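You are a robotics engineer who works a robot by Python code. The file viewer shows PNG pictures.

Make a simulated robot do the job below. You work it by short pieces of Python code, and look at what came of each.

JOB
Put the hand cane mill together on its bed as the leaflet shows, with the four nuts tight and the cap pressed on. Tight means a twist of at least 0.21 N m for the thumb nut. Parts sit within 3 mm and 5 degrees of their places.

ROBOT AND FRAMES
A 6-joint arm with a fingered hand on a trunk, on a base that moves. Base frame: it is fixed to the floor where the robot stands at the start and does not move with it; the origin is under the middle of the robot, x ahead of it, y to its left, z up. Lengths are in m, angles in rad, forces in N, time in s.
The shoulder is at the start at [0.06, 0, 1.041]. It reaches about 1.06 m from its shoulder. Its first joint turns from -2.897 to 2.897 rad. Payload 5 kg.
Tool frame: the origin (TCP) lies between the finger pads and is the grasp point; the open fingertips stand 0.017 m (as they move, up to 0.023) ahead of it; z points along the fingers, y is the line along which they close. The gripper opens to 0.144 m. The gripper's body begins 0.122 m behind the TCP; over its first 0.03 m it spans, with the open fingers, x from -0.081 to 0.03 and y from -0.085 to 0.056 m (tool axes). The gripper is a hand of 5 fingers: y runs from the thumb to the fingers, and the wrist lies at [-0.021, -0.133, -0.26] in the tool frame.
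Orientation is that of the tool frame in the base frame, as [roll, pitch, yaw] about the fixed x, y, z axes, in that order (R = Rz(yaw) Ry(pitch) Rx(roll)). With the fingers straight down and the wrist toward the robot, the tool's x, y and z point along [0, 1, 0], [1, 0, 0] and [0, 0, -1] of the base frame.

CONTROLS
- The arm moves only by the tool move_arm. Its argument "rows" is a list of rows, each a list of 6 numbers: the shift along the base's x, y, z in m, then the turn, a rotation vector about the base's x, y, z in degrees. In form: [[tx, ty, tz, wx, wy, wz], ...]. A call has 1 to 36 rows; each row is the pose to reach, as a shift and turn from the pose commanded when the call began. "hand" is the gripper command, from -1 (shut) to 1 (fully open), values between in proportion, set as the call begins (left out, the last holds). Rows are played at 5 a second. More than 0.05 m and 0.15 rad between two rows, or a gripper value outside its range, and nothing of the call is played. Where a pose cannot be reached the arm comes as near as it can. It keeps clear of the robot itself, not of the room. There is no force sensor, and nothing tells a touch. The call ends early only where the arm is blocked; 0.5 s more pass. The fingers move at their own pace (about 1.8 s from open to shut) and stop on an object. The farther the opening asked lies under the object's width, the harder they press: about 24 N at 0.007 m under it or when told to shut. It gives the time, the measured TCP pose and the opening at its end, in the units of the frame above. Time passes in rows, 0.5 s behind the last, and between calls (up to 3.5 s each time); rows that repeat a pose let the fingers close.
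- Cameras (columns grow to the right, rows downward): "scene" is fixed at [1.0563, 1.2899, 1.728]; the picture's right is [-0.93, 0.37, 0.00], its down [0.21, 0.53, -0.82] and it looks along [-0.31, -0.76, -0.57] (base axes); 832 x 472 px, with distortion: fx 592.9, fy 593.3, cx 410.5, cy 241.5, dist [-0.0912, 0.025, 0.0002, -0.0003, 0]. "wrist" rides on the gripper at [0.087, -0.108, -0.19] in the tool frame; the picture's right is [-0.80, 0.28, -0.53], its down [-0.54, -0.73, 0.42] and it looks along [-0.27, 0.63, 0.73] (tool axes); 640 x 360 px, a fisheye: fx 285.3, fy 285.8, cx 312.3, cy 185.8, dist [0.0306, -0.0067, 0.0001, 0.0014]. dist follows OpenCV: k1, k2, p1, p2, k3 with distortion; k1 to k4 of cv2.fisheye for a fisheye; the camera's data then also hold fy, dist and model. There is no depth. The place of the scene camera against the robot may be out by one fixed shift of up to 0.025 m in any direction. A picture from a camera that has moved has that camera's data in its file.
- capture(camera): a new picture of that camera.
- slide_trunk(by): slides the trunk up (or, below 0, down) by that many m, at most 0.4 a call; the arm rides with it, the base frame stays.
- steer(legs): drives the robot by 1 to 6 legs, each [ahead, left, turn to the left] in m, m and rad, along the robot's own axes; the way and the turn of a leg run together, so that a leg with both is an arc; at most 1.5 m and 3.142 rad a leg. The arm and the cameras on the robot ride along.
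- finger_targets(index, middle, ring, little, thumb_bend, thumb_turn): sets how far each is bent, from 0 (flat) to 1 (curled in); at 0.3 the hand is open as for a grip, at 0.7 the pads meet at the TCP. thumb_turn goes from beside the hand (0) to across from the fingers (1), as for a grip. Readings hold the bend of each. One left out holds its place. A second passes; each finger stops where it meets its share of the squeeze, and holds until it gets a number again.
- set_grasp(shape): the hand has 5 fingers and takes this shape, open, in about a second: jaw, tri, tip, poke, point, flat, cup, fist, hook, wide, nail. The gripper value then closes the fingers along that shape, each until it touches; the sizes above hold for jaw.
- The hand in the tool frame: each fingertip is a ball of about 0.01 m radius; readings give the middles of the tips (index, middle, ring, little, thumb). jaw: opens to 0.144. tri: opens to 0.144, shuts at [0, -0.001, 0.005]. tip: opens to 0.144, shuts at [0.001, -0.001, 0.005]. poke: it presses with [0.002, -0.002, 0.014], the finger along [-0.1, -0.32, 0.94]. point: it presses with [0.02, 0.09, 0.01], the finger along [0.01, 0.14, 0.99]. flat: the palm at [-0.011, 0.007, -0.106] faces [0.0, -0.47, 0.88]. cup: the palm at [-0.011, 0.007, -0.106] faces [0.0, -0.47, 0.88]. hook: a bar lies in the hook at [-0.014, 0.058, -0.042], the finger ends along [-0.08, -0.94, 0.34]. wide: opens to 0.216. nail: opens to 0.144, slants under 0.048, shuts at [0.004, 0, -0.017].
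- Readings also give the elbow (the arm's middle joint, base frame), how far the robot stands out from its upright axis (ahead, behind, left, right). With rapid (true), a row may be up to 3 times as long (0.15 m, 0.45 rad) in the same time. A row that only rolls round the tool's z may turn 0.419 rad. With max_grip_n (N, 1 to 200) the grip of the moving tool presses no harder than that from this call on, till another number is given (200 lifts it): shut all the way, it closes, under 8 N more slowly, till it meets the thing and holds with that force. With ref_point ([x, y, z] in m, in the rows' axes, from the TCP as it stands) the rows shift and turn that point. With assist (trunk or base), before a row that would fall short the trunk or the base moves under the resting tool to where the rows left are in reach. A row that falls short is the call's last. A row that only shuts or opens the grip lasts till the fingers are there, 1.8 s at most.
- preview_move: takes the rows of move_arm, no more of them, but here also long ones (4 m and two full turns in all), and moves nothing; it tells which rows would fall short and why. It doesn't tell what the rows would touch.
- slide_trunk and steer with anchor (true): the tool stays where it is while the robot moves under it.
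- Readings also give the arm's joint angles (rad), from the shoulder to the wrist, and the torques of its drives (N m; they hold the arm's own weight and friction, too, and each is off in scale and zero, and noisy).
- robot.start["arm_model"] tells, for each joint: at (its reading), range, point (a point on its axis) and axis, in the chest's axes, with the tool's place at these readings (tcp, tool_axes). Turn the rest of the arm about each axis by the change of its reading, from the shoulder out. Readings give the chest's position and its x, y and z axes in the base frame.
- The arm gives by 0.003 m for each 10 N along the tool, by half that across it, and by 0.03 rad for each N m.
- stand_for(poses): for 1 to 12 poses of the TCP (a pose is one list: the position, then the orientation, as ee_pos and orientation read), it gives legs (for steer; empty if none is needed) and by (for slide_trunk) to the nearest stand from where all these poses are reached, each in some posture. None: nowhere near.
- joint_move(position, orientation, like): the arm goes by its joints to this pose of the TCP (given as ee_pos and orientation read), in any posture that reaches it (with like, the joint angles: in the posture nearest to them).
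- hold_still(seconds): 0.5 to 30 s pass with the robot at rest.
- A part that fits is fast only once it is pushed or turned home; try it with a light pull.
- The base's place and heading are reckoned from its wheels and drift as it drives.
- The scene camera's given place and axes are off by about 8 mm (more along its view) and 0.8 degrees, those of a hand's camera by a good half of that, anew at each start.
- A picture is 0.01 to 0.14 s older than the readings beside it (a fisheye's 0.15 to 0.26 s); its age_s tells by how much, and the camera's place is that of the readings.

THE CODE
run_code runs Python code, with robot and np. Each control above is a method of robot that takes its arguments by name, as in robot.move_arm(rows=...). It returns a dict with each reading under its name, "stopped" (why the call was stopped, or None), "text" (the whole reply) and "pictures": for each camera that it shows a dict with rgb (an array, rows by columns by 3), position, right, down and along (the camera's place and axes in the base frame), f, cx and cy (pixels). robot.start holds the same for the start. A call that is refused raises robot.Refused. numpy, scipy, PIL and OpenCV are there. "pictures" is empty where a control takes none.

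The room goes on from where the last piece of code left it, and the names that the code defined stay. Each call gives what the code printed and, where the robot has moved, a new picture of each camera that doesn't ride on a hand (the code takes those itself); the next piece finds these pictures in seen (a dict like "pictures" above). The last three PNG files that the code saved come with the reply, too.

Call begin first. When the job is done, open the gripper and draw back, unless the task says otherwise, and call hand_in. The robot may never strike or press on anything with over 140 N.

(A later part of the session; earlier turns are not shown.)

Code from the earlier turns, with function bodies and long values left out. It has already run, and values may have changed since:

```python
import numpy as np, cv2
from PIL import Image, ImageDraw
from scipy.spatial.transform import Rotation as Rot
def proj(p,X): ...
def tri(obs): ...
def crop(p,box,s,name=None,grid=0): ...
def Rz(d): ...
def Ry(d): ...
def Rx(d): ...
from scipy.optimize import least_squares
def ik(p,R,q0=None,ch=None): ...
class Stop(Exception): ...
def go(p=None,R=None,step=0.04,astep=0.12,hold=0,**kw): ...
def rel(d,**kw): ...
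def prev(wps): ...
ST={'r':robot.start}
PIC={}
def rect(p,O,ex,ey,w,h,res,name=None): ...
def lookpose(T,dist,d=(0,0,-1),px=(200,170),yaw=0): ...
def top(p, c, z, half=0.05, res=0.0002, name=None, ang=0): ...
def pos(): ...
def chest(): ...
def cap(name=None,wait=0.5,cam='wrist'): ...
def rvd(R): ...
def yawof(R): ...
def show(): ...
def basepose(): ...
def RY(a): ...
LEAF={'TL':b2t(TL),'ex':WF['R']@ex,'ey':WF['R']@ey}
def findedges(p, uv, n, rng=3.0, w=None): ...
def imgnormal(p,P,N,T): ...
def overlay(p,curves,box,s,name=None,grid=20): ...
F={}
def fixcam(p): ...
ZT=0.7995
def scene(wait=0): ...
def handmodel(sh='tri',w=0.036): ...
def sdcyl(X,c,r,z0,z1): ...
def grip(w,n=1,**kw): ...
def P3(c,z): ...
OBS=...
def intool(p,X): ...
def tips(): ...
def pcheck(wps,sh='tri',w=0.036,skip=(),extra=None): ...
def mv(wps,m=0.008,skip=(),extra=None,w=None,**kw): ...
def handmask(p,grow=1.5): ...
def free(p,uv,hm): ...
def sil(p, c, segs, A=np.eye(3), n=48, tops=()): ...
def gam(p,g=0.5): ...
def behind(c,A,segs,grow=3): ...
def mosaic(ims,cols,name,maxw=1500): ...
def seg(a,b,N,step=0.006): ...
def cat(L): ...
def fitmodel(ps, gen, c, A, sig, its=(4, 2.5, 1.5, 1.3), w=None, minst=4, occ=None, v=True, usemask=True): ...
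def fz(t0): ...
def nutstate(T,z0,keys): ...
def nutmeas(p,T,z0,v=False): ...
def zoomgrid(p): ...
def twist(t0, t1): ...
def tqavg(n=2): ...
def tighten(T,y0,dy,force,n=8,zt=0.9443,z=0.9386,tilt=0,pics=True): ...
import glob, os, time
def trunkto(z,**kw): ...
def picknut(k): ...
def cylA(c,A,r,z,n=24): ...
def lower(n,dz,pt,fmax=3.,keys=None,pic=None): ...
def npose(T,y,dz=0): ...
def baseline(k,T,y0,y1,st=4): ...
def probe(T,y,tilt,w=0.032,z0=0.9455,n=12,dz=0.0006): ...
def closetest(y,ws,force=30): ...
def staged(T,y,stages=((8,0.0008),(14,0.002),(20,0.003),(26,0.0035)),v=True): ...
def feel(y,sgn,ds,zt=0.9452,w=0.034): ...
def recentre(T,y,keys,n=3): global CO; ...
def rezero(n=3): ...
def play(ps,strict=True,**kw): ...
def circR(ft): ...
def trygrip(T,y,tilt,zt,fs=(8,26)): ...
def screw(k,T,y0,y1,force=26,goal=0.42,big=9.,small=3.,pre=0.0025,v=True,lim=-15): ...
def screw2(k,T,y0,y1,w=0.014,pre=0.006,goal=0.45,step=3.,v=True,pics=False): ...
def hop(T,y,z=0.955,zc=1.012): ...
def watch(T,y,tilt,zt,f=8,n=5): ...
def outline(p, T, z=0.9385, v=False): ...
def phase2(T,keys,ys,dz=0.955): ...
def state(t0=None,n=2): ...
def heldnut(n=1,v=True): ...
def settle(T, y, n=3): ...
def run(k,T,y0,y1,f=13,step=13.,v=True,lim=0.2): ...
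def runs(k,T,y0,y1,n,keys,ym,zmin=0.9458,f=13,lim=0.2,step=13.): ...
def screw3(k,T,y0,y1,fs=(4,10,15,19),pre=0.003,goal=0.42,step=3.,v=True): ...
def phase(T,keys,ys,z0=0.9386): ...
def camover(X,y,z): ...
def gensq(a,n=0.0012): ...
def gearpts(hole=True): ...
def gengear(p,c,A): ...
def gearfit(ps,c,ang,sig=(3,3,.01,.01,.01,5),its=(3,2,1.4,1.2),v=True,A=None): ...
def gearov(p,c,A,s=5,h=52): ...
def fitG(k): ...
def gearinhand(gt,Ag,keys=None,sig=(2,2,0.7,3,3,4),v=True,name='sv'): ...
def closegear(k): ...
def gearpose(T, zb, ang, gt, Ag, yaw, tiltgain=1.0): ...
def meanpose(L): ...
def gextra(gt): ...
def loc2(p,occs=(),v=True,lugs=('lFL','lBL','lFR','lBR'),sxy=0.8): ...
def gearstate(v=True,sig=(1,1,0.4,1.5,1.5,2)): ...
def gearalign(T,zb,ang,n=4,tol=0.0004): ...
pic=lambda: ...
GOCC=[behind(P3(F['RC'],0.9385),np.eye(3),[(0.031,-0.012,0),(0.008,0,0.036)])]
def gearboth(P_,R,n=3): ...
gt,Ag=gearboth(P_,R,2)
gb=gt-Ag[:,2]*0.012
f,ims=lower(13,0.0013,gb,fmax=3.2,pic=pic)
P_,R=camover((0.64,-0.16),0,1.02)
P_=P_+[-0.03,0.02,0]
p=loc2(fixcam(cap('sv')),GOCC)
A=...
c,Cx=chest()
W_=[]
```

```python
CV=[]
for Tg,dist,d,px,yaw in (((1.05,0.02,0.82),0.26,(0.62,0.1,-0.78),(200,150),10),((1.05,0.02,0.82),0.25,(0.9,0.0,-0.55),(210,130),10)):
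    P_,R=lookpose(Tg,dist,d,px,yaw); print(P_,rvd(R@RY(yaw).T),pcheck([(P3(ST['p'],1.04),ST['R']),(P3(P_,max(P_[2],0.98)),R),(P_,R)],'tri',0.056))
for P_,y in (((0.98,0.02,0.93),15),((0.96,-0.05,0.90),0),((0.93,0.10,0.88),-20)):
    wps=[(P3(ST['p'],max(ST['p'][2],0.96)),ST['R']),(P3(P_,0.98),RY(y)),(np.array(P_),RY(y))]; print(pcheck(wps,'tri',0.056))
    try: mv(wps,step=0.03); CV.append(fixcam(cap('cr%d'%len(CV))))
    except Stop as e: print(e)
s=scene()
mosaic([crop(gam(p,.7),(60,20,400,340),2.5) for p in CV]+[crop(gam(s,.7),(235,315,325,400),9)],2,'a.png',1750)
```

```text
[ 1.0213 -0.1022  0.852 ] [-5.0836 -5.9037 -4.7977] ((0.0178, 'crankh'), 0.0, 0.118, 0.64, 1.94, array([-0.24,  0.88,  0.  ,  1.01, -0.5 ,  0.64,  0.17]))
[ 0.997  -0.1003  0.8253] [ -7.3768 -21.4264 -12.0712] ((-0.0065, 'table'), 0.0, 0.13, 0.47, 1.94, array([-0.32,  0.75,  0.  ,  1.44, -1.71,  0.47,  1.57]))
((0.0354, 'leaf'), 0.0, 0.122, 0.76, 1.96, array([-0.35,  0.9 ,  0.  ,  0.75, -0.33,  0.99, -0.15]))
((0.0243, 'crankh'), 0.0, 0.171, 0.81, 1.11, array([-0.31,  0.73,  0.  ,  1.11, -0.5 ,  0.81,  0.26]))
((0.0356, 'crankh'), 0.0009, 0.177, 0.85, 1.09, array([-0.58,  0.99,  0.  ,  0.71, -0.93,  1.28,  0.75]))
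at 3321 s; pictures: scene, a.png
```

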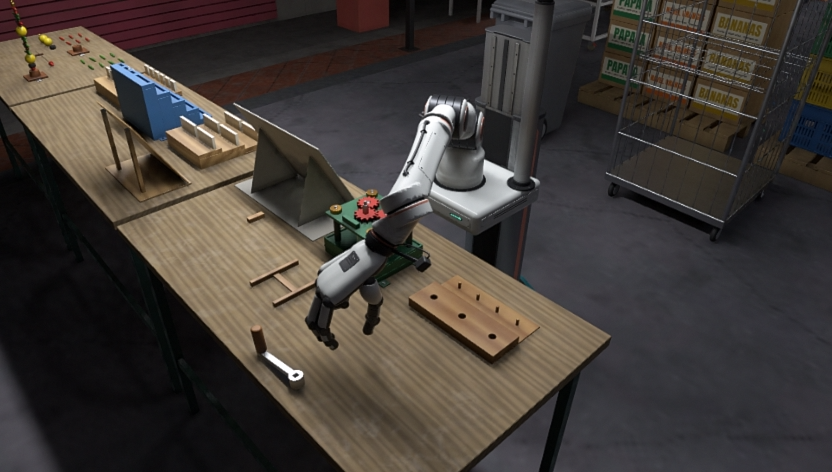

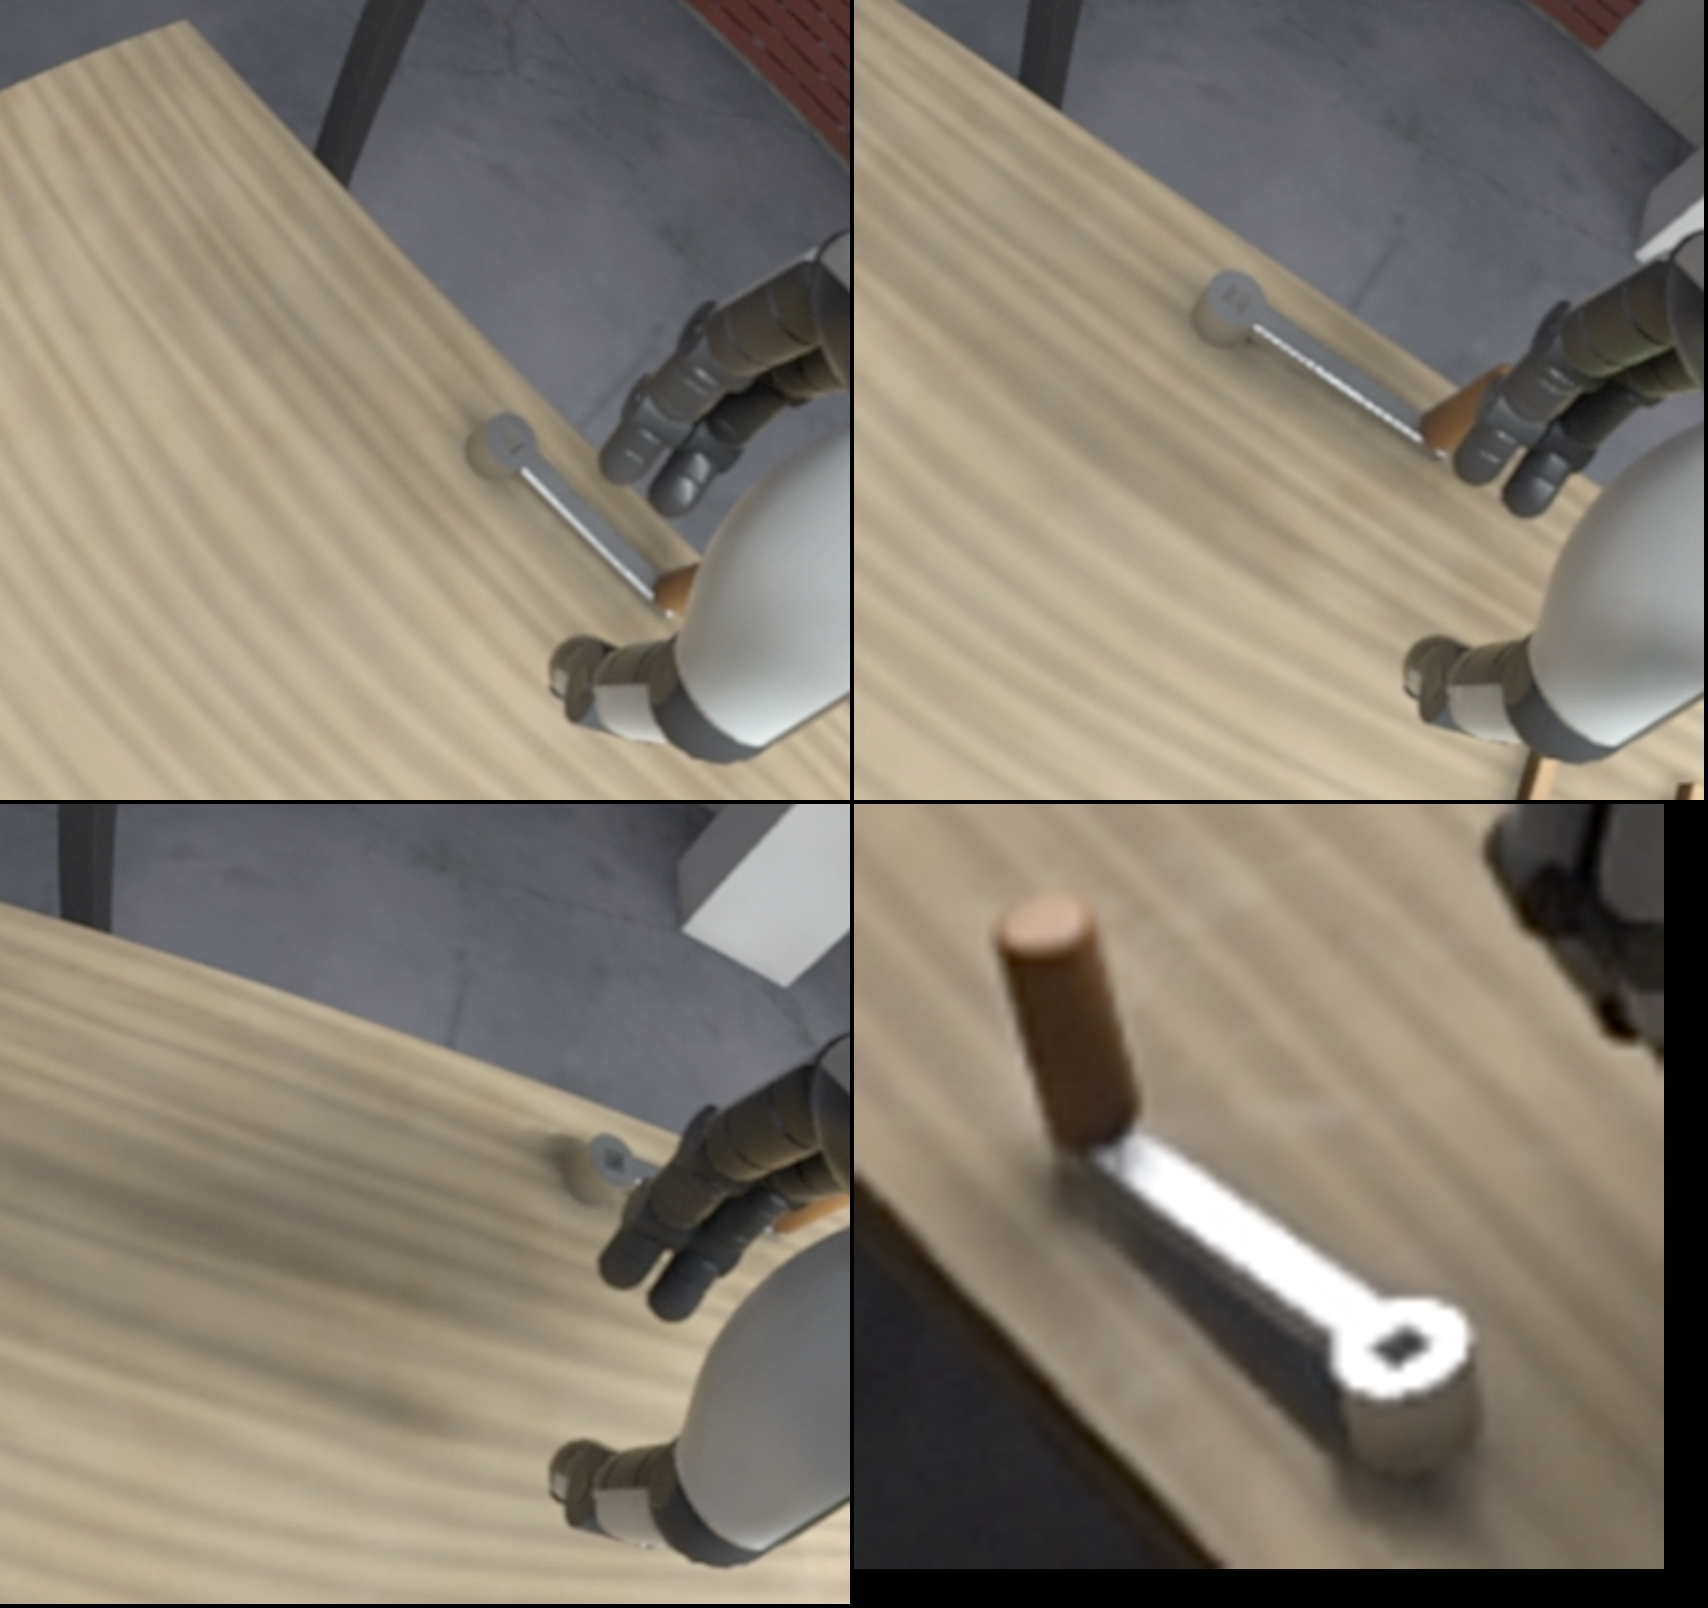

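```python
X,e=tri([(CV[0],np.array([262.7,195.9])),(CV[1],np.array([212.7,138.3])),(CV[2],np.array([304.7,161.9])),(s,np.array([295.4,374.8]))]); print(X,e)
CK=dict(r=0.0135,h=0.024,w=0.008,t=0.008,L=0.115,rh=0.010,hh=0.055,hole=0.0112)
def gencrank(p,c,A,K=None,hole=True):
    K=K or CK; cl=A.T@(p['position']-c); L=[]
    P_,N,T_=sil(p,c,[(K['r'],-K['h'],0)],A,n=40,tops=[(K['r'],0)]); k=~((P_[:,0]>0)&(np.abs(P_[:,1])<K['w']+0.002)); 
    if cl[0]<0: k|=False
    L.append((P_[k],N[k],T_[k]))
    x0,x1=K['r']+0.006,K['L']-K['rh']-0.012; sg=np.sign(cl[1])
    for s_ in (1,-1): L.append(seg([x0,s_*K['w'],0],[x1,s_*K['w'],0],[0,s_,0],0.005))
    L.append(seg([x0,sg*K['w'],-K['t']],[x1,sg*K['w'],-K['t']],[0,0,-1],0.005))
    o=np.array([K['L'],0,0]); P_,N,T_=sil(p,c+A@o,[(K['rh'],0,K['hh'])],A,n=36); k=P_[:,2]>0.004; L.append((P_[k]+o,N[k],T_[k]))
    if hole:
        h=K['hole']/2
        for i in range(4): R=Rz(90*i); L.append(seg(R@[h,-h*.7,0],R@[h,h*.7,0],R@[-1,0,0],0.002))
    return cat(L)
def crankov(p,c,A,s_=4,box=None):
    X=gencrank(p,c,A)[0]@A.T+c; uv=proj(p,X); box=box or (int(uv[:,0].min()-8),int(uv[:,1].min()-8),int(uv[:,0].max()+8),int(uv[:,1].max()+8))
    return overlay(gam(p,.7),[X],box,s_,grid=0)
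c=X; A=Rz(-90)@Ry(8)
mosaic([crankov(p,c,A,6) for p in CV[:2]]+[crankov(s,c,A,9)],2,'a.png',1750)
```

```text
[1.0507 0.0746 0.8248] [array([1.5, 0.2]), array([-1. , -0.1]), array([0.1, 0. ]), array([0.3, 0.2])]
at 3321 s; pictures: a.png
```

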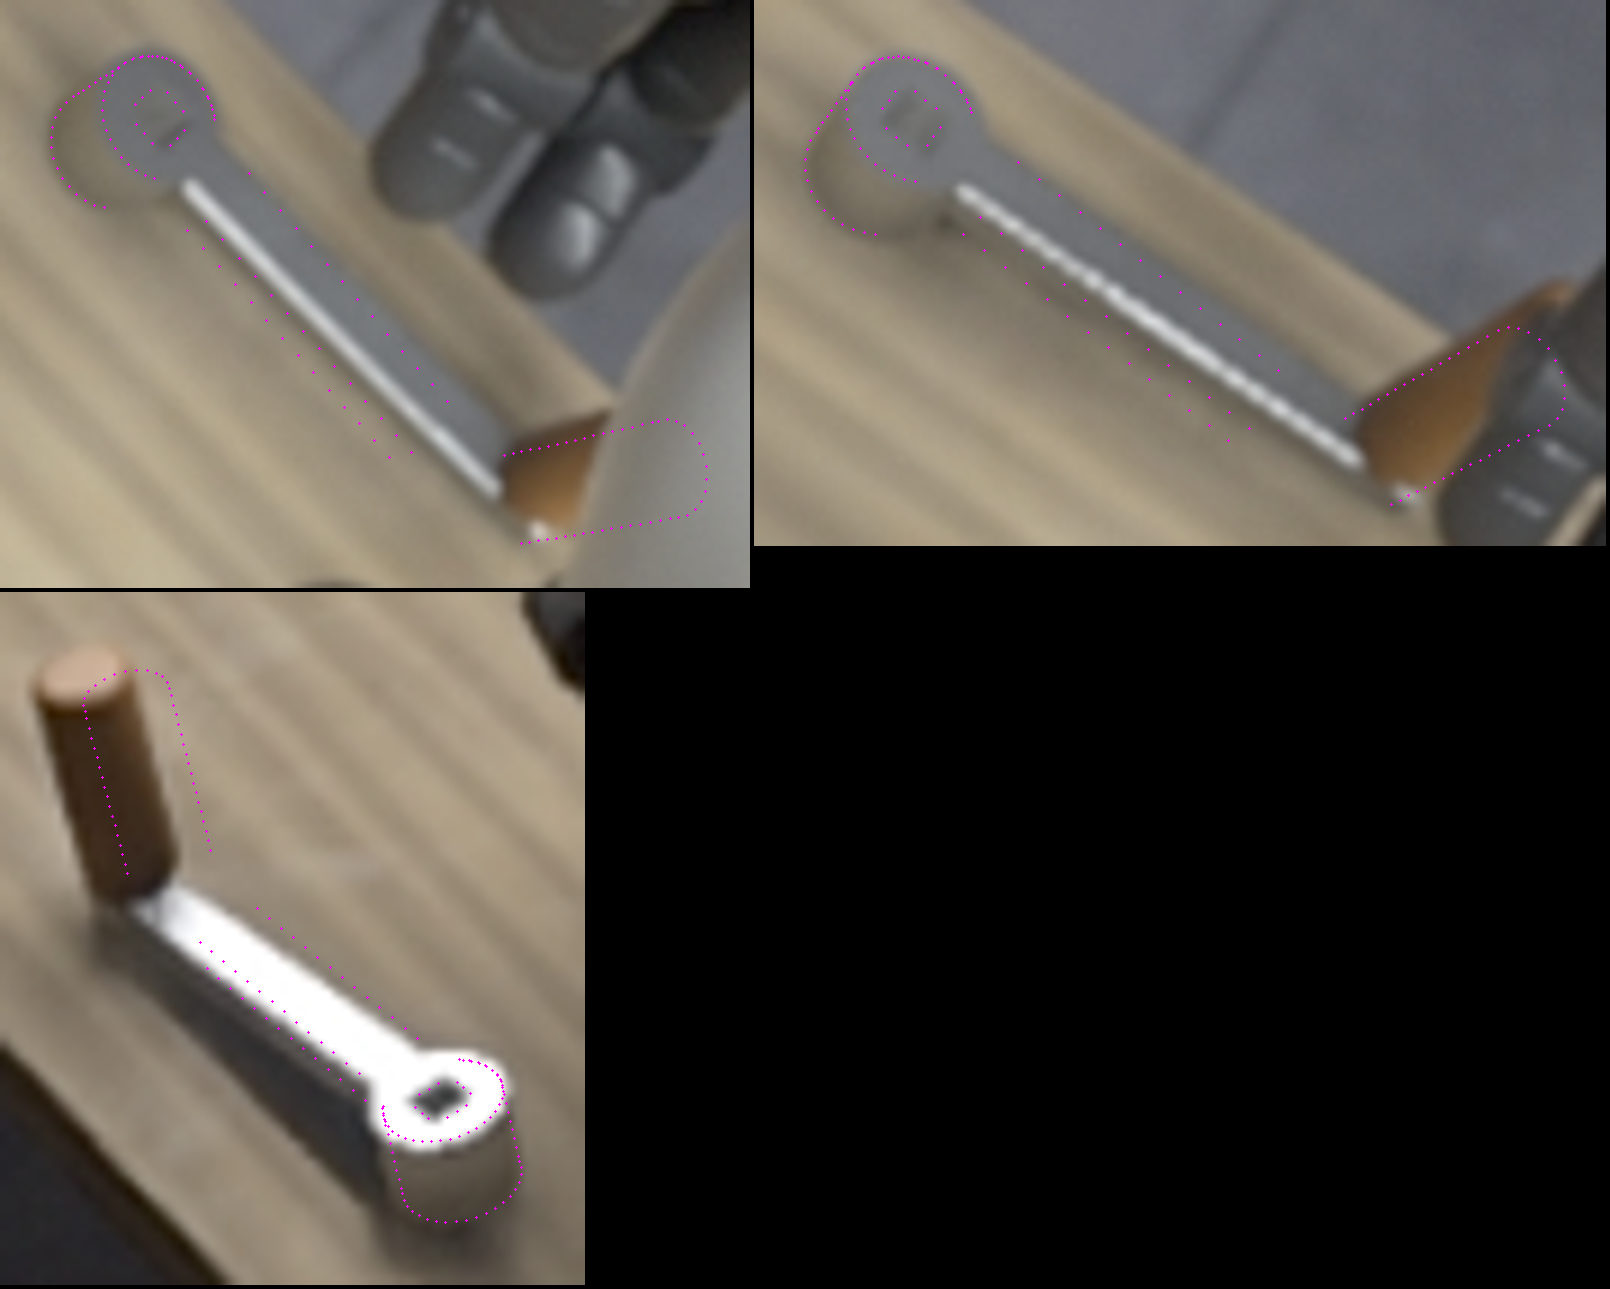

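```python
def crankfit_dims(ps,c,A,K,its=(3,2,1.5,1.2)):
    keys=['r','h','w','t','L','rh','hh']; K=dict(K)
    for g in its:
        E=[]
        for p in ps:
            P_,N,T_=gencrank(p,c,A,K); J=[]
            # linearise the points in the sizes by their part
            part=np.where(P_[:,0]>K['L']-K['rh']-0.002,2,np.where(np.hypot(P_[:,0],P_[:,1])>K['r']+0.003,1,np.where(np.hypot(P_[:,0],P_[:,1])>0.009,0,3)))
            D=np.zeros((len(P_),3,7)); h0=part==0; a1=part==1; h2=part==2
            D[h0,:,0]=N[h0]; D[h0,2,1]=P_[h0,2]/K['h']; D[a1,1,2]=np.sign(P_[a1,1]); D[a1,2,3]=P_[a1,2]/K['t']; D[h2,0,4]=1; D[h2,:,5]=N[h2]; D[h2,2,6]=P_[h2,2]/K['hh']
            uv,n=imgnormal(p,P_@A.T+c,N@A.T,T_@A.T); ok=free(p,uv,handmask(p)) if p['model']=='fisheye' else np.ones(len(uv),bool)
            e,st=findedges(p,uv[ok],n[ok],g); k=st>3; E.append((p,P_[ok][k],D[ok][k],e[k],n[ok][k]))
        def f(x):
            B=Rot.from_rotvec(np.radians(x[3:6])).as_matrix()@A
            return np.concatenate([((proj(p,(P_+D@x[6:13]*1e-3)@B.T+c+(x[:3]+x[13+3*i:16+3*i])*1e-3)-e)*n).sum(1)/0.4 for i,(p,P_,D,e,n) in enumerate(E)]+[x[6:13]/3,x[13:]/0.7])
        r=least_squares(f,np.zeros(13+3*len(ps)),loss='cauchy',f_scale=1.); x=r.x
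        c=c+x[:3]*1e-3; A=Rot.from_rotvec(np.radians(x[3:6])).as_matrix()@A
        for k,d in zip(keys,x[6:13]): K[k]+=d*1e-3
    return c,A,K
ck,Ak,K=crankfit_dims(CV+[s],X,Rz(-85)@Ry(8),dict(CK,hh=0.058,r=0.014))
print(ck,Ak[:,0],Ak[:,2],{k:round(v*1e3,1) for k,v in K.items()},'azimuth %.1f dip %.1f roll %.1f'%(np.degrees(np.arctan2(Ak[1,0],Ak[0,0])),-np.degrees(np.arcsin(Ak[2,0])),np.degrees(np.arcsin(Ak[2,1]))))
CK.update(K); mosaic([crankov(p,ck,Ak,6) for p in CV[:2]]+[crankov(s,ck,Ak,9)],2,'a.png',1750)
print('hub low',(ck+Ak@[CK['r'],0,-CK['h']])[2],'end low',(ck+Ak@[CK['L']+0.01,0,-CK['t']])[2])
```

```text
[1.0513 0.0733 0.8242] [ 0.0609 -0.9887 -0.1369] [ 0.0206 -0.1359  0.9905] {'r': np.float64(15.1), 'h': np.float64(23.4), 'w': np.float64(8.1), 't': np.float64(0.3), 'L': np.float64(117.1), 'rh': np.float64(11.3), 'hh': np.float64(62.8), 'hole': 11.2} azimuth -86.5 dip 7.9 roll -0.7
hub low 0.798985157950793 end low 0.8065242888287975
at 3321 s; pictures: a.png
```

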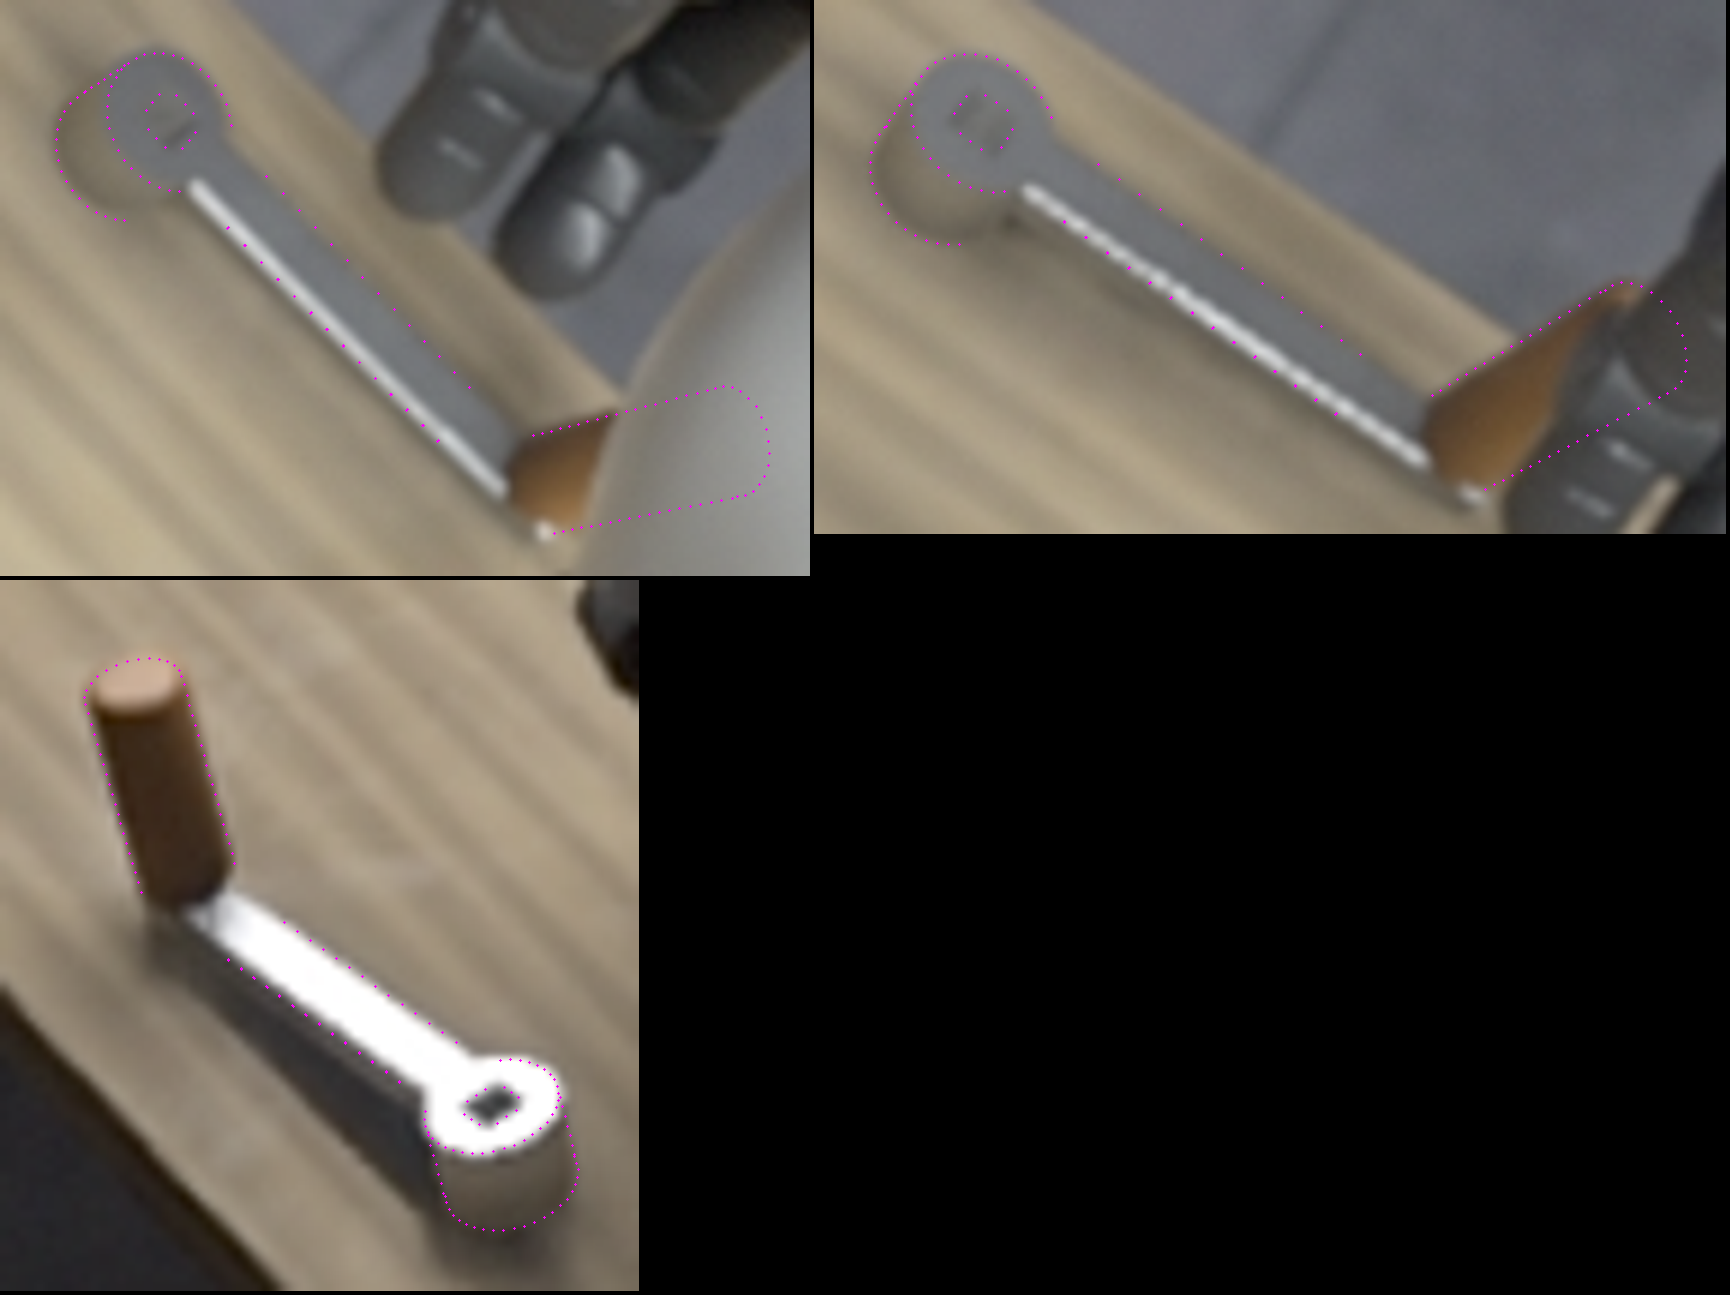

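```python
CK['t']=0.007; CK['h']=0.0235; CK['r']=0.015
# crank axes in the tool: its x (along the arm) = -tool x, its z = -tool z
Ac0=np.array([[-1.,0,0],[0,1,0],[0,0,-1]])
def crankgrasp(c,A,xg=0.031,tilt=-3,up=0.0):
    R=A@Ac0.T@Rx(tilt); g=np.array([0,-0.0005,0.005])     # middle between the fingertips
    return c+A@[xg,0,-CK['t']/2+up]-R@g,R
def crankspheres(c,A):
    S=[[0,0,-0.006,0.0158],[0,0,-0.016,0.0158]]+[[x,0,-0.0035,0.0085] for x in np.linspace(0.015,0.122,14)]+[[CK['L'],0,z,0.0115] for z in np.linspace(0.005,0.056,7)]
    S=np.array(S); return np.c_[S[:,:3]@A.T+c,S[:,3]]
c0,Cx=chest()
for tilt in (0,-3,-5):
    P_,R=crankgrasp(ck,Ak,tilt=tilt)
    H=handmodel('tri',0.034); X=H[:,:3]@R.T+P_; d=np.hypot(*((X-ck)@Ak-[CK['L'],0,0])[:,:2].T); zl=((X-ck)@Ak)[:,2]
    dh=sdcyl((X-ck)@Ak,(CK['L'],0),CK['rh'],0,CK['hh'])-H[:,3]
    print(tilt,P_,'yaw %.1f'%yawof(R),'handle clearance %.4f'%dh.min(),'table %.4f'%((X[:,2]-H[:,3]).min()-ZT))
    for dv in (0,0.08,0.16):
        print('   ',dv,[(cz,)+tuple(np.round([ik(P_,R,q0=[-0.3,1.1,0,0.8,0,0.8,0],ch=(P3(c0+[0,dv,0],cz),Cx))[1],ik(P_,R,q0=[-0.3,1.1,0,0.8,0,0.8,0],ch=(P3(c0+[0,dv,0],cz),Cx))[0][3]],3).tolist()) for cz in (0.99,1.05,1.1)])
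print(basepose(),ST['r']['stands out'])
```

```text
0 [1.0537 0.0424 0.8215] yaw 3.6 handle clearance 0.0069 table 0.0019
    0 [(0.99, 0.012, 0.205), (1.05, 0.009, 0.205), (1.1, 0.009, 0.205)]
    0.08 [(0.99, 0.0, 0.364), (1.05, 0.0, 0.475), (1.1, 0.0, 0.479)]
    0.16 [(0.99, 0.0, 0.619), (1.05, 0.0, 0.674), (1.1, 0.0, 0.676)]
-3 [1.0534 0.0424 0.8215] yaw 3.2 handle clearance 0.0061 table 0.0028
    0 [(0.99, 0.003, 0.205), (1.05, 0.001, 0.205), (1.1, 0.001, 0.205)]
    0.08 [(0.99, 0.0, 0.622), (1.05, 0.0, 0.671), (1.1, 0.0, 0.668)]
    0.16 [(0.99, 0.0, 0.774), (1.05, 0.0, 0.811), (1.1, 0.0, 0.809)]
-5 [1.0533 0.0424 0.8215] yaw 2.9 handle clearance 0.0056 table 0.0018
    0 [(0.99, 0.0, 0.39), (1.05, 0.0, 0.473), (1.1, 0.0, 0.461)]
    0.08 [(0.99, 0.0, 0.726), (1.05, 0.0, 0.762), (1.1, 0.0, 0.756)]
    0.16 [(0.99, 0.0, 0.856), (1.05, 0.0, 0.886), (1.1, 0.0, 0.881)]
(np.float64(0.12243569452688383), np.float64(-0.2747146714424251), np.float64(-0.3713784621072094)) [0.888, 0.319, 0.517, 0.319]
at 3321 s; pictures: none, as the robot has not moved
```

```python
OBS['crank']=('b',(1.035,-0.06,0.8),(1.07,0.089,0.826)); OBS['crankh']=('c',(1.0595,-0.048),0.0155,0.8,0.872)
mv([((0.93,0.06,0.93),RY(0))],step=0.03); trunkto(1.06); grip(0.036,1)
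P_,R=crankgrasp(ck,Ak,tilt=-5); up=Ak[:,2]
print(prev([(P_+up*0.09,R),(P_+up*0.05,R),(P_,R),(P_+[0,0,0.05],R)]))
wps=[(P_+up*0.09,R),(P_+up*0.04,R)]; print(pcheck(wps,'tri',0.036,skip=('crankh',))); mv(wps,step=0.02,skip=('crankh',)); show()
p=fixcam(cap('hv')); s=scene()
gc=lambda p,c,A:gencrank(p,c,A)
c,A,pts=fitmodel(p,gc,ck,Ak,(2,2,0.3,0.3,0.3,1.5),its=(2.5,1.6,1.3))
mosaic([crankov(p,c,A,5,(210,150,390,320)),crop(gam(s,.7),(225,260,345,400),6)],2,'a.png',1750)
```

```text
rezero [0.6 0.  1.9] [ 0.13 -0.11 -0.04]
chest [ 0.1262 -0.2727  1.0585] pos [0.9315 0.0583 0.9976]
every row is in reach
fingertips at the last pose, as now bent (base frame): [[0.982, 0.454, 0.87], [0.993, 0.432, 0.867], [0.966, 0.383, 0.944], [0.973, 0.366, 0.951], [0.935, 0.419, 0.866]]
((0.0186, 'crank'), 0.0, 0.15, 0.8, 0.94, array([-0.33,  1.26,  0.  ,  0.47, -0.33,  0.8 ,  0.18]))
t 3330.3 pos [1.0536 0.0384 0.8618] err mm [-0.5  1.4  0.7] rot err [-0.08  0.02  0.13] yaw 3.1 w 0.038 q [-0.33  1.25  0.    0.48 -0.32  0.79  0.18] 
  fit [1.0525 0.0735 0.8243] rot [  5.28   6.8  -86.78] res 0.18 n 92
at 3331 s; pictures: scene, a.png
```

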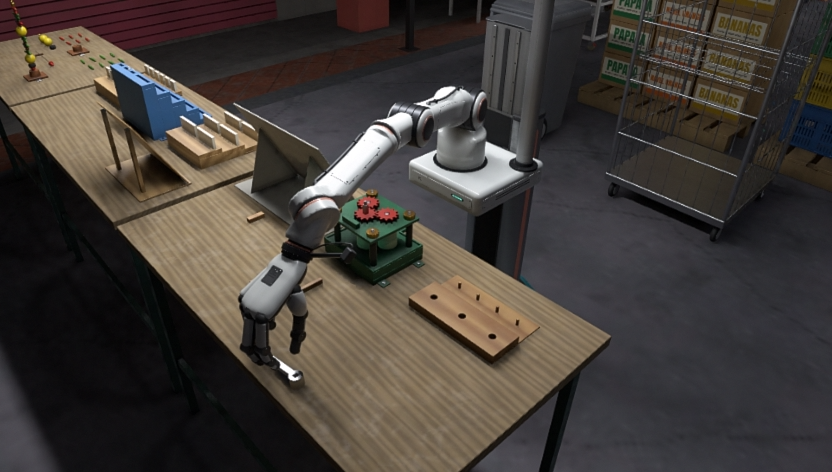

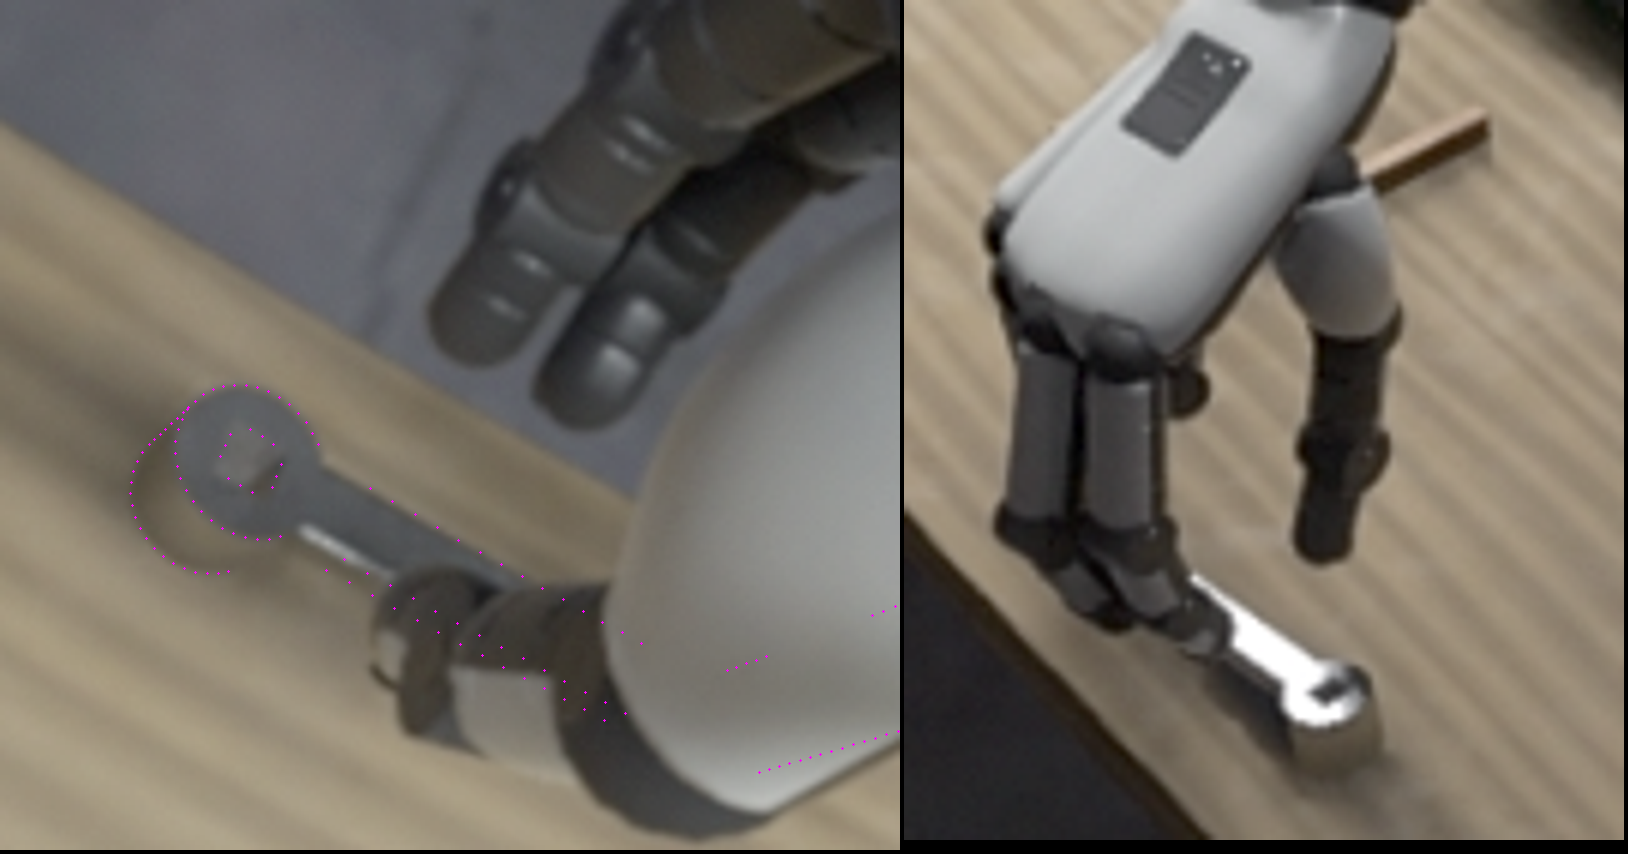

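```python
import inspect
p=fixcam(cap('hv'))
c,A,*rest=fitmodel(p,gencrank,ck,Ak,(2,2,0.7,1,1,2))
print(c,A)
im=crankov(p,c,A,4)
Image.fromarray(np.array(im)).save('ov.png')
print(tips(), pos(), ST['p'])
Pg,Rg=crankgrasp(c,A,tilt=-5); print(Pg, rvd(Rg@ST['R'].T))
sc=scene(); Image.fromarray(sc['rgb']).save('sc.png')
```

```text
fit [1.0525 0.0736 0.8246] rot [  4.91   6.8  -86.89] res 0.16 n 92
[1.0525 0.0736 0.8246] [[ 0.0503  0.9984  0.0244]
 [-0.9901  0.053  -0.13  ]
 [-0.1311 -0.0177  0.9912]]
[[12.4, 27.6, 5.5], [-13.1, 30.0, 5.0], [0.4, -29.1, 4.7]] [1.0535 0.0385 0.8616] [1.0541 0.037  0.8611]
[1.0541 0.0427 0.8221] [-0.3515  0.299  -0.574 ]
at 3331 s; pictures: scene, ov.png, sc.png
```

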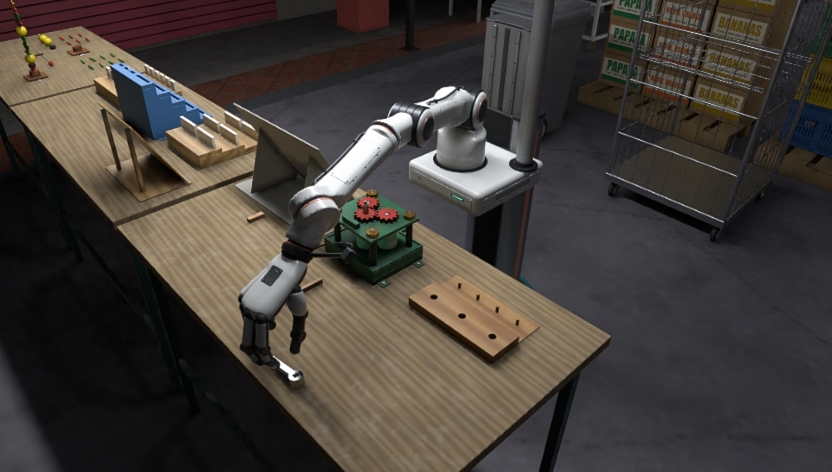

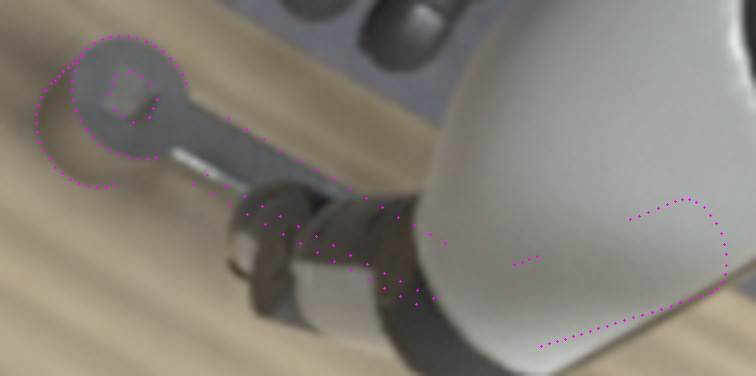

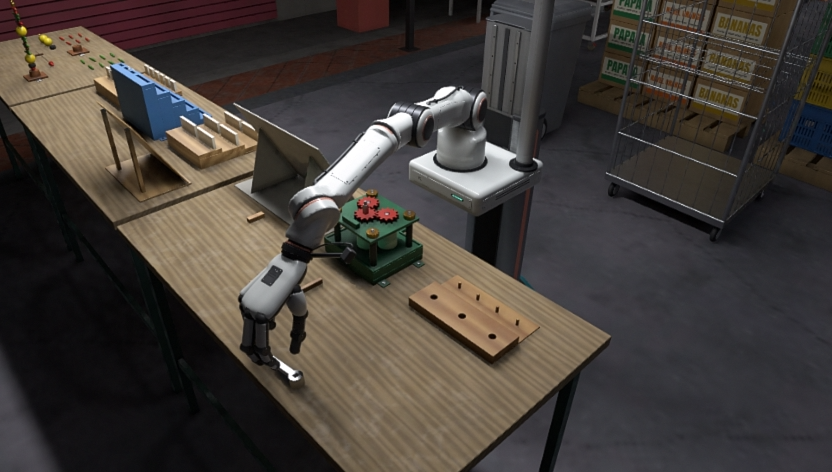

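```python
Pg,Rg=crankgrasp((c+ck)/2,Ak,tilt=-5)
d=Pg-p['tp']; print(d, rvd(Rg@p['tR'].T))
ST['p']=p['tp'].copy()*0.5+ST['p']*0.5
go(Pg+Ak[:,2]*0.016,Rg,step=0.008)
p=fixcam(cap('hv'))
c,A,*rest=fitmodel(p,gencrank,ck,Ak,(2,2,0.5,0.7,0.7,1))
print(c, 'in tool', (intool(p,c)*1e3).round(1), 'tp',p['tp'],'aim',ST['p'])
im=crankov(p,c,A,4); Image.fromarray(np.array(im)).save('ov.png')
ft=np.array(ST['r']['fingertips']); print(((ft@p['tR'].T+p['tp']-c)@A*1e3).round(1))
```

```text
[-0.0003  0.0049 -0.0392] [ 0.0415  0.0449 -0.1113]
  fit [1.0502 0.0739 0.8261] rot [  4.87   6.52 -86.85] res 0.18 n 89
[1.0502 0.0739 0.8261] in tool [31.5 -2.2 16.4] tp [1.0533 0.0406 0.8382] aim [1.0542 0.0404 0.8375]
[[ 18.9  28.9  13.3]
 [ 44.4  31.5  13.8]
 [ 67.6 -15.6  92.6]
 [ 84.3 -17.2 103.4]
 [ 31.5 -27.5   9. ]]
at 3333 s; pictures: scene, ov.png
```

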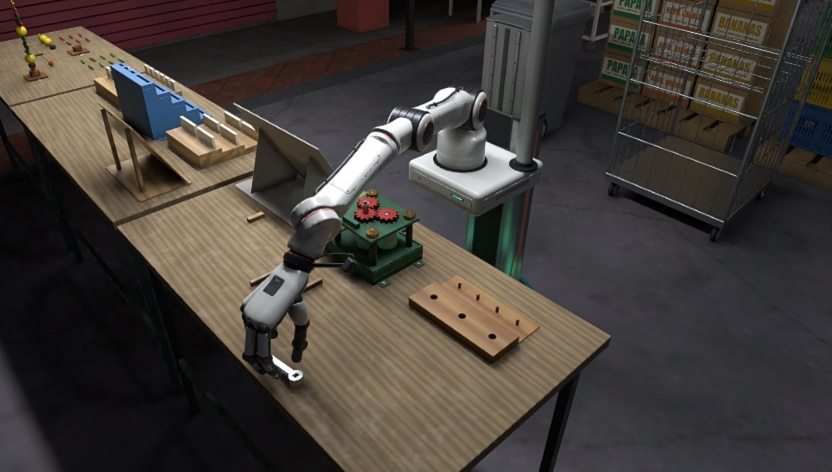

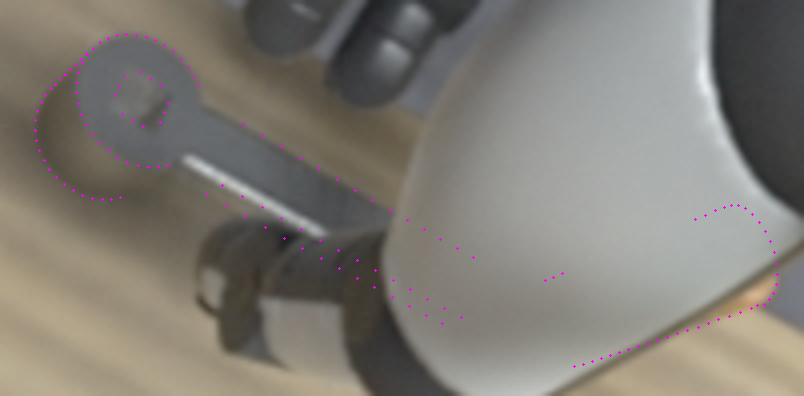

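```python
go(Pg+Ak[:,2]*0.005+[-0.0008,0,0],Rg,step=0.005)
f,_=lower(5,0.001,np.array([-0.013,0.03,0.017]),fmax=3)
p=fixcam(cap('hv'))
c,A,*rest=fitmodel(p,gencrank,ck,Ak,(2,2,0.5,0.7,0.7,1))
print(c, 'in tool', (intool(p,c)*1e3).round(1), 'tp',p['tp'],'aim',ST['p'])
im=crankov(p,c,A,4); Image.fromarray(np.array(im)).save('ov.png')
ft=np.array(ST['r']['fingertips']); print(((ft@p['tR'].T+p['tp']-c)@A*1e3).round(1))
```

```text
pt [1.0847 0.0332 0.8091] f -0.3 [[12.4, 27.6, 5.5], [-13.1, 30.0, 5.0], [0.4, -29.1, 4.7]]
  pt [1.0849 0.0327 0.8087] f -0.1 [[12.4, 27.6, 5.5], [-13.1, 30.0, 5.0], [0.4, -29.1, 4.7]]
  pt [1.0843 0.0331 0.8071] f -0.2 [[12.4, 27.6, 5.5], [-13.1, 30.0, 5.0], [0.4, -29.1, 4.7]]
  pt [1.0851 0.0335 0.8055] f 0.0 [[12.4, 27.6, 5.5], [-13.1, 30.0, 5.0], [0.4, -29.1, 4.7]]
  pt [1.085  0.0335 0.8055] f 0.1 [[12.4, 27.6, 5.5], [-13.1, 30.0, 5.0], [0.4, -29.1, 4.7]]
  fit [1.0511 0.0741 0.8258] rot [  4.64   6.02 -86.85] res 0.09 n 88
[1.0511 0.0741 0.8258] in tool [32.5  0.3  0.4] tp [1.0528 0.0419 0.8217] aim [1.0532 0.0419 0.8213]
[[ 19.7  27.8  -3. ]
 [ 45.2  30.5  -2.8]
 [ 69.1 -16.4  76. ]
 [ 85.9 -17.9  86.6]
 [ 32.3 -28.6  -7.3]]
at 3338 s; pictures: scene, ov.png
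```

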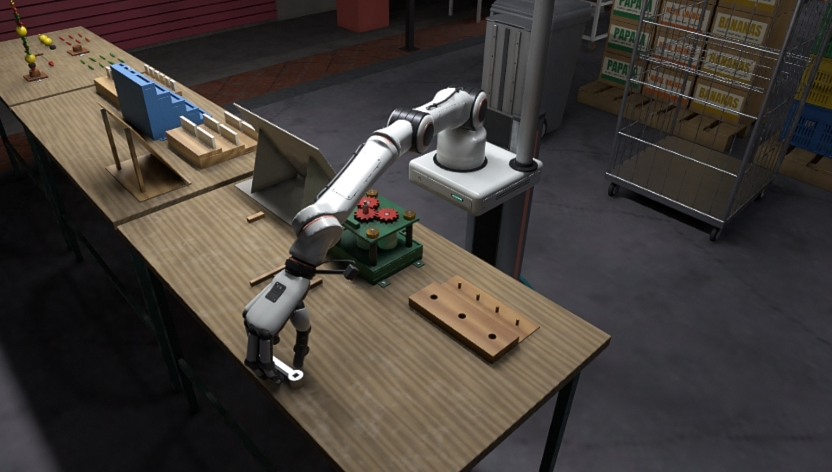

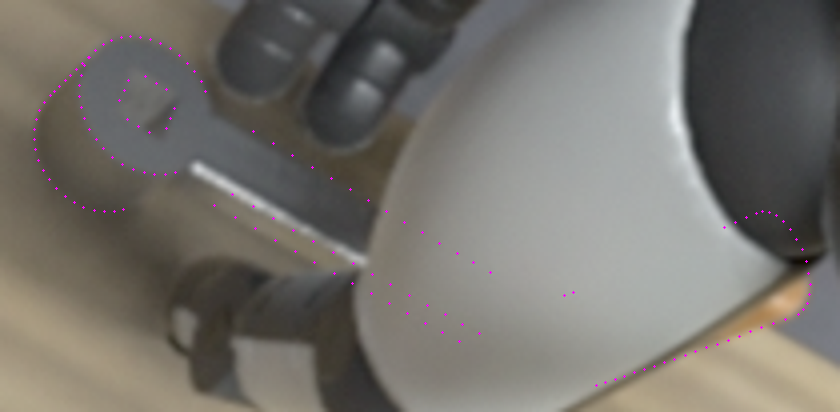

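```python
grip(0.022,n=2,max_grip_n=5); print(tips())
grip(0,n=3,max_grip_n=5); print(tips(), ST['r']['opening'] if 'opening' in ST['r'] else ST['r'].keys())
for fN in (10,16,22):
    grip(0,n=2,max_grip_n=fN); print(fN,tips())
p=fixcam(cap('hv'))
c,A,*rest=fitmodel(p,gencrank,c,A,(2,2,0.7,1.5,1.5,2))
print(c, 'in tool', (intool(p,c)*1e3).round(1), 'tp',p['tp'],'aim',ST['p'])
im=crankov(p,c,A,4); Image.fromarray(np.array(im)).save('ov.png')
ft=np.array(ST['r']['fingertips']); print(((ft@p['tR'].T+p['tp']-c)@A*1e3).round(1))
```

```text
[[11.8, 21.5, 5.1], [-11.9, 21.3, 4.6], [0.1, -22.4, 4.7]]
[[12.9, 17.1, 4.3], [-12.6, 17.1, 6.4], [0.4, -18.1, 4.3]] dict_keys(['stopped', 'text', 'time', 'ee_pos', 'orientation', 'width', 'shape', 'bend', 'fingertips', 'joint angles', 'joint torques', 'elbow', "joints allow a turn about the tool's z of", 'trunk travel left (down, up)', 'robot x, y, heading', 'stands out', 'chest position', 'chest axes', 'pictures'])
10 [[11.8, 14.7, 5.1], [-12.3, 15.5, 5.7], [-0.1, -17.1, 3.8]]
16 [[11.8, 14.7, 5.1], [-12.8, 15.2, 5.1], [-0.1, -17.1, 3.8]]
22 [[11.8, 14.7, 5.1], [-11.7, 14.2, 5.0], [0.1, -15.7, 3.7]]
  fit [1.0504 0.0736 0.8258] rot [  5.28   5.55 -87.11] res 0.19 n 69
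[1.0504 0.0736 0.8258] in tool [32.4 -0.3  0. ] tp [1.0528 0.0416 0.8214] aim [1.0532 0.0419 0.8213]
[[ 20.3  15.7  -4.3]
 [ 43.8  15.5  -4.6]
 [ 68.6 -11.3  91.3]
 [ 86.5 -13.2  98.1]
 [ 32.5 -14.6  -5.3]]
at 3344 s; pictures: scene, ov.png
```

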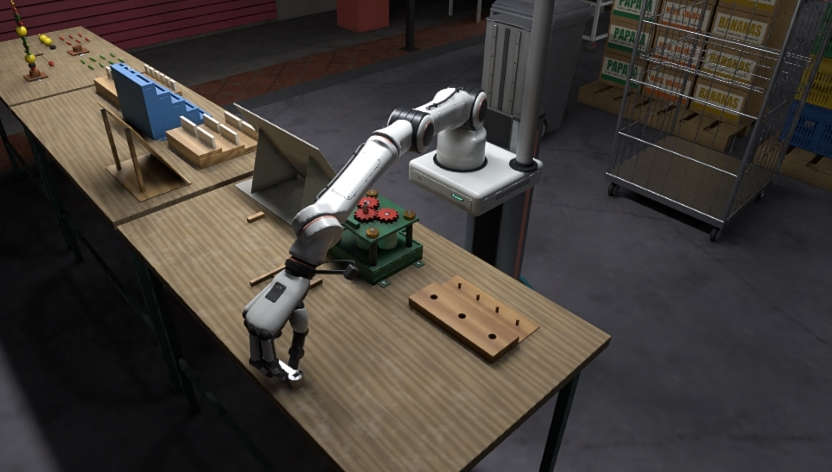

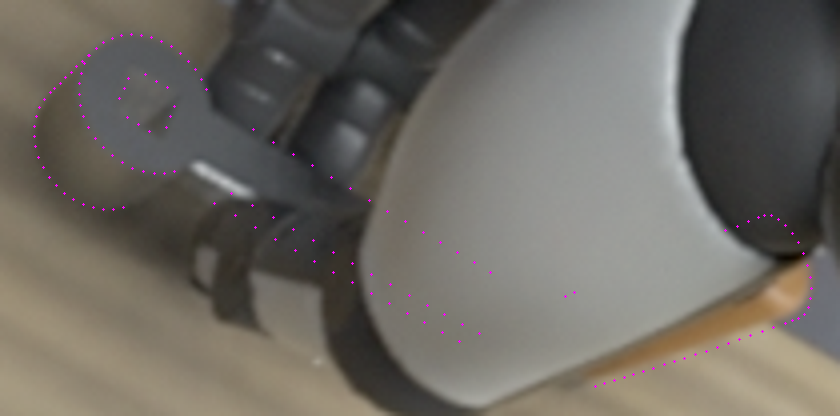

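```python
ct0=intool(p,c); At0=p['tR'].T@A
t0=tqavg()
rel([0,0,0.004],step=0.001); print(tips(), fz(t0))
rel([0,0,0.004],step=0.001); print(tips(), fz(t0))
p=fixcam(cap('hv'))
c,A,*rest=fitmodel(p,gencrank,p['tp']+p['tR']@ct0,p['tR']@At0,(2,2,1.5,3,3,2))
print(c, 'in tool', (intool(p,c)*1e3).round(1), rvd((p['tR'].T@A)@At0.T))
im=crankov(p,c,A,4); Image.fromarray(np.array(im)).save('ov.png')
sc=scene(); Image.fromarray(sc['rgb'][300:420,220:340]).resize((840,840),Image.BICUBIC).save('sc.png')
```

```text
[[11.8, 14.7, 5.1], [-12.1, 16.2, 5.8], [0.1, -15.7, 3.7]] -1.7687796618897256
[[11.8, 14.7, 5.1], [-12.1, 16.2, 5.8], [0.1, -15.7, 3.7]] -1.656446702296031
  fit [1.0521 0.0728 0.8324] rot [  7.44   9.69 -86.1 ] res 0.12 n 68
[1.0521 0.0728 0.8324] in tool [31.6  0.7  0.3] [ 1.1771  3.9254 -0.5231]
at 3347 s; pictures: scene, ov.png, sc.png
```

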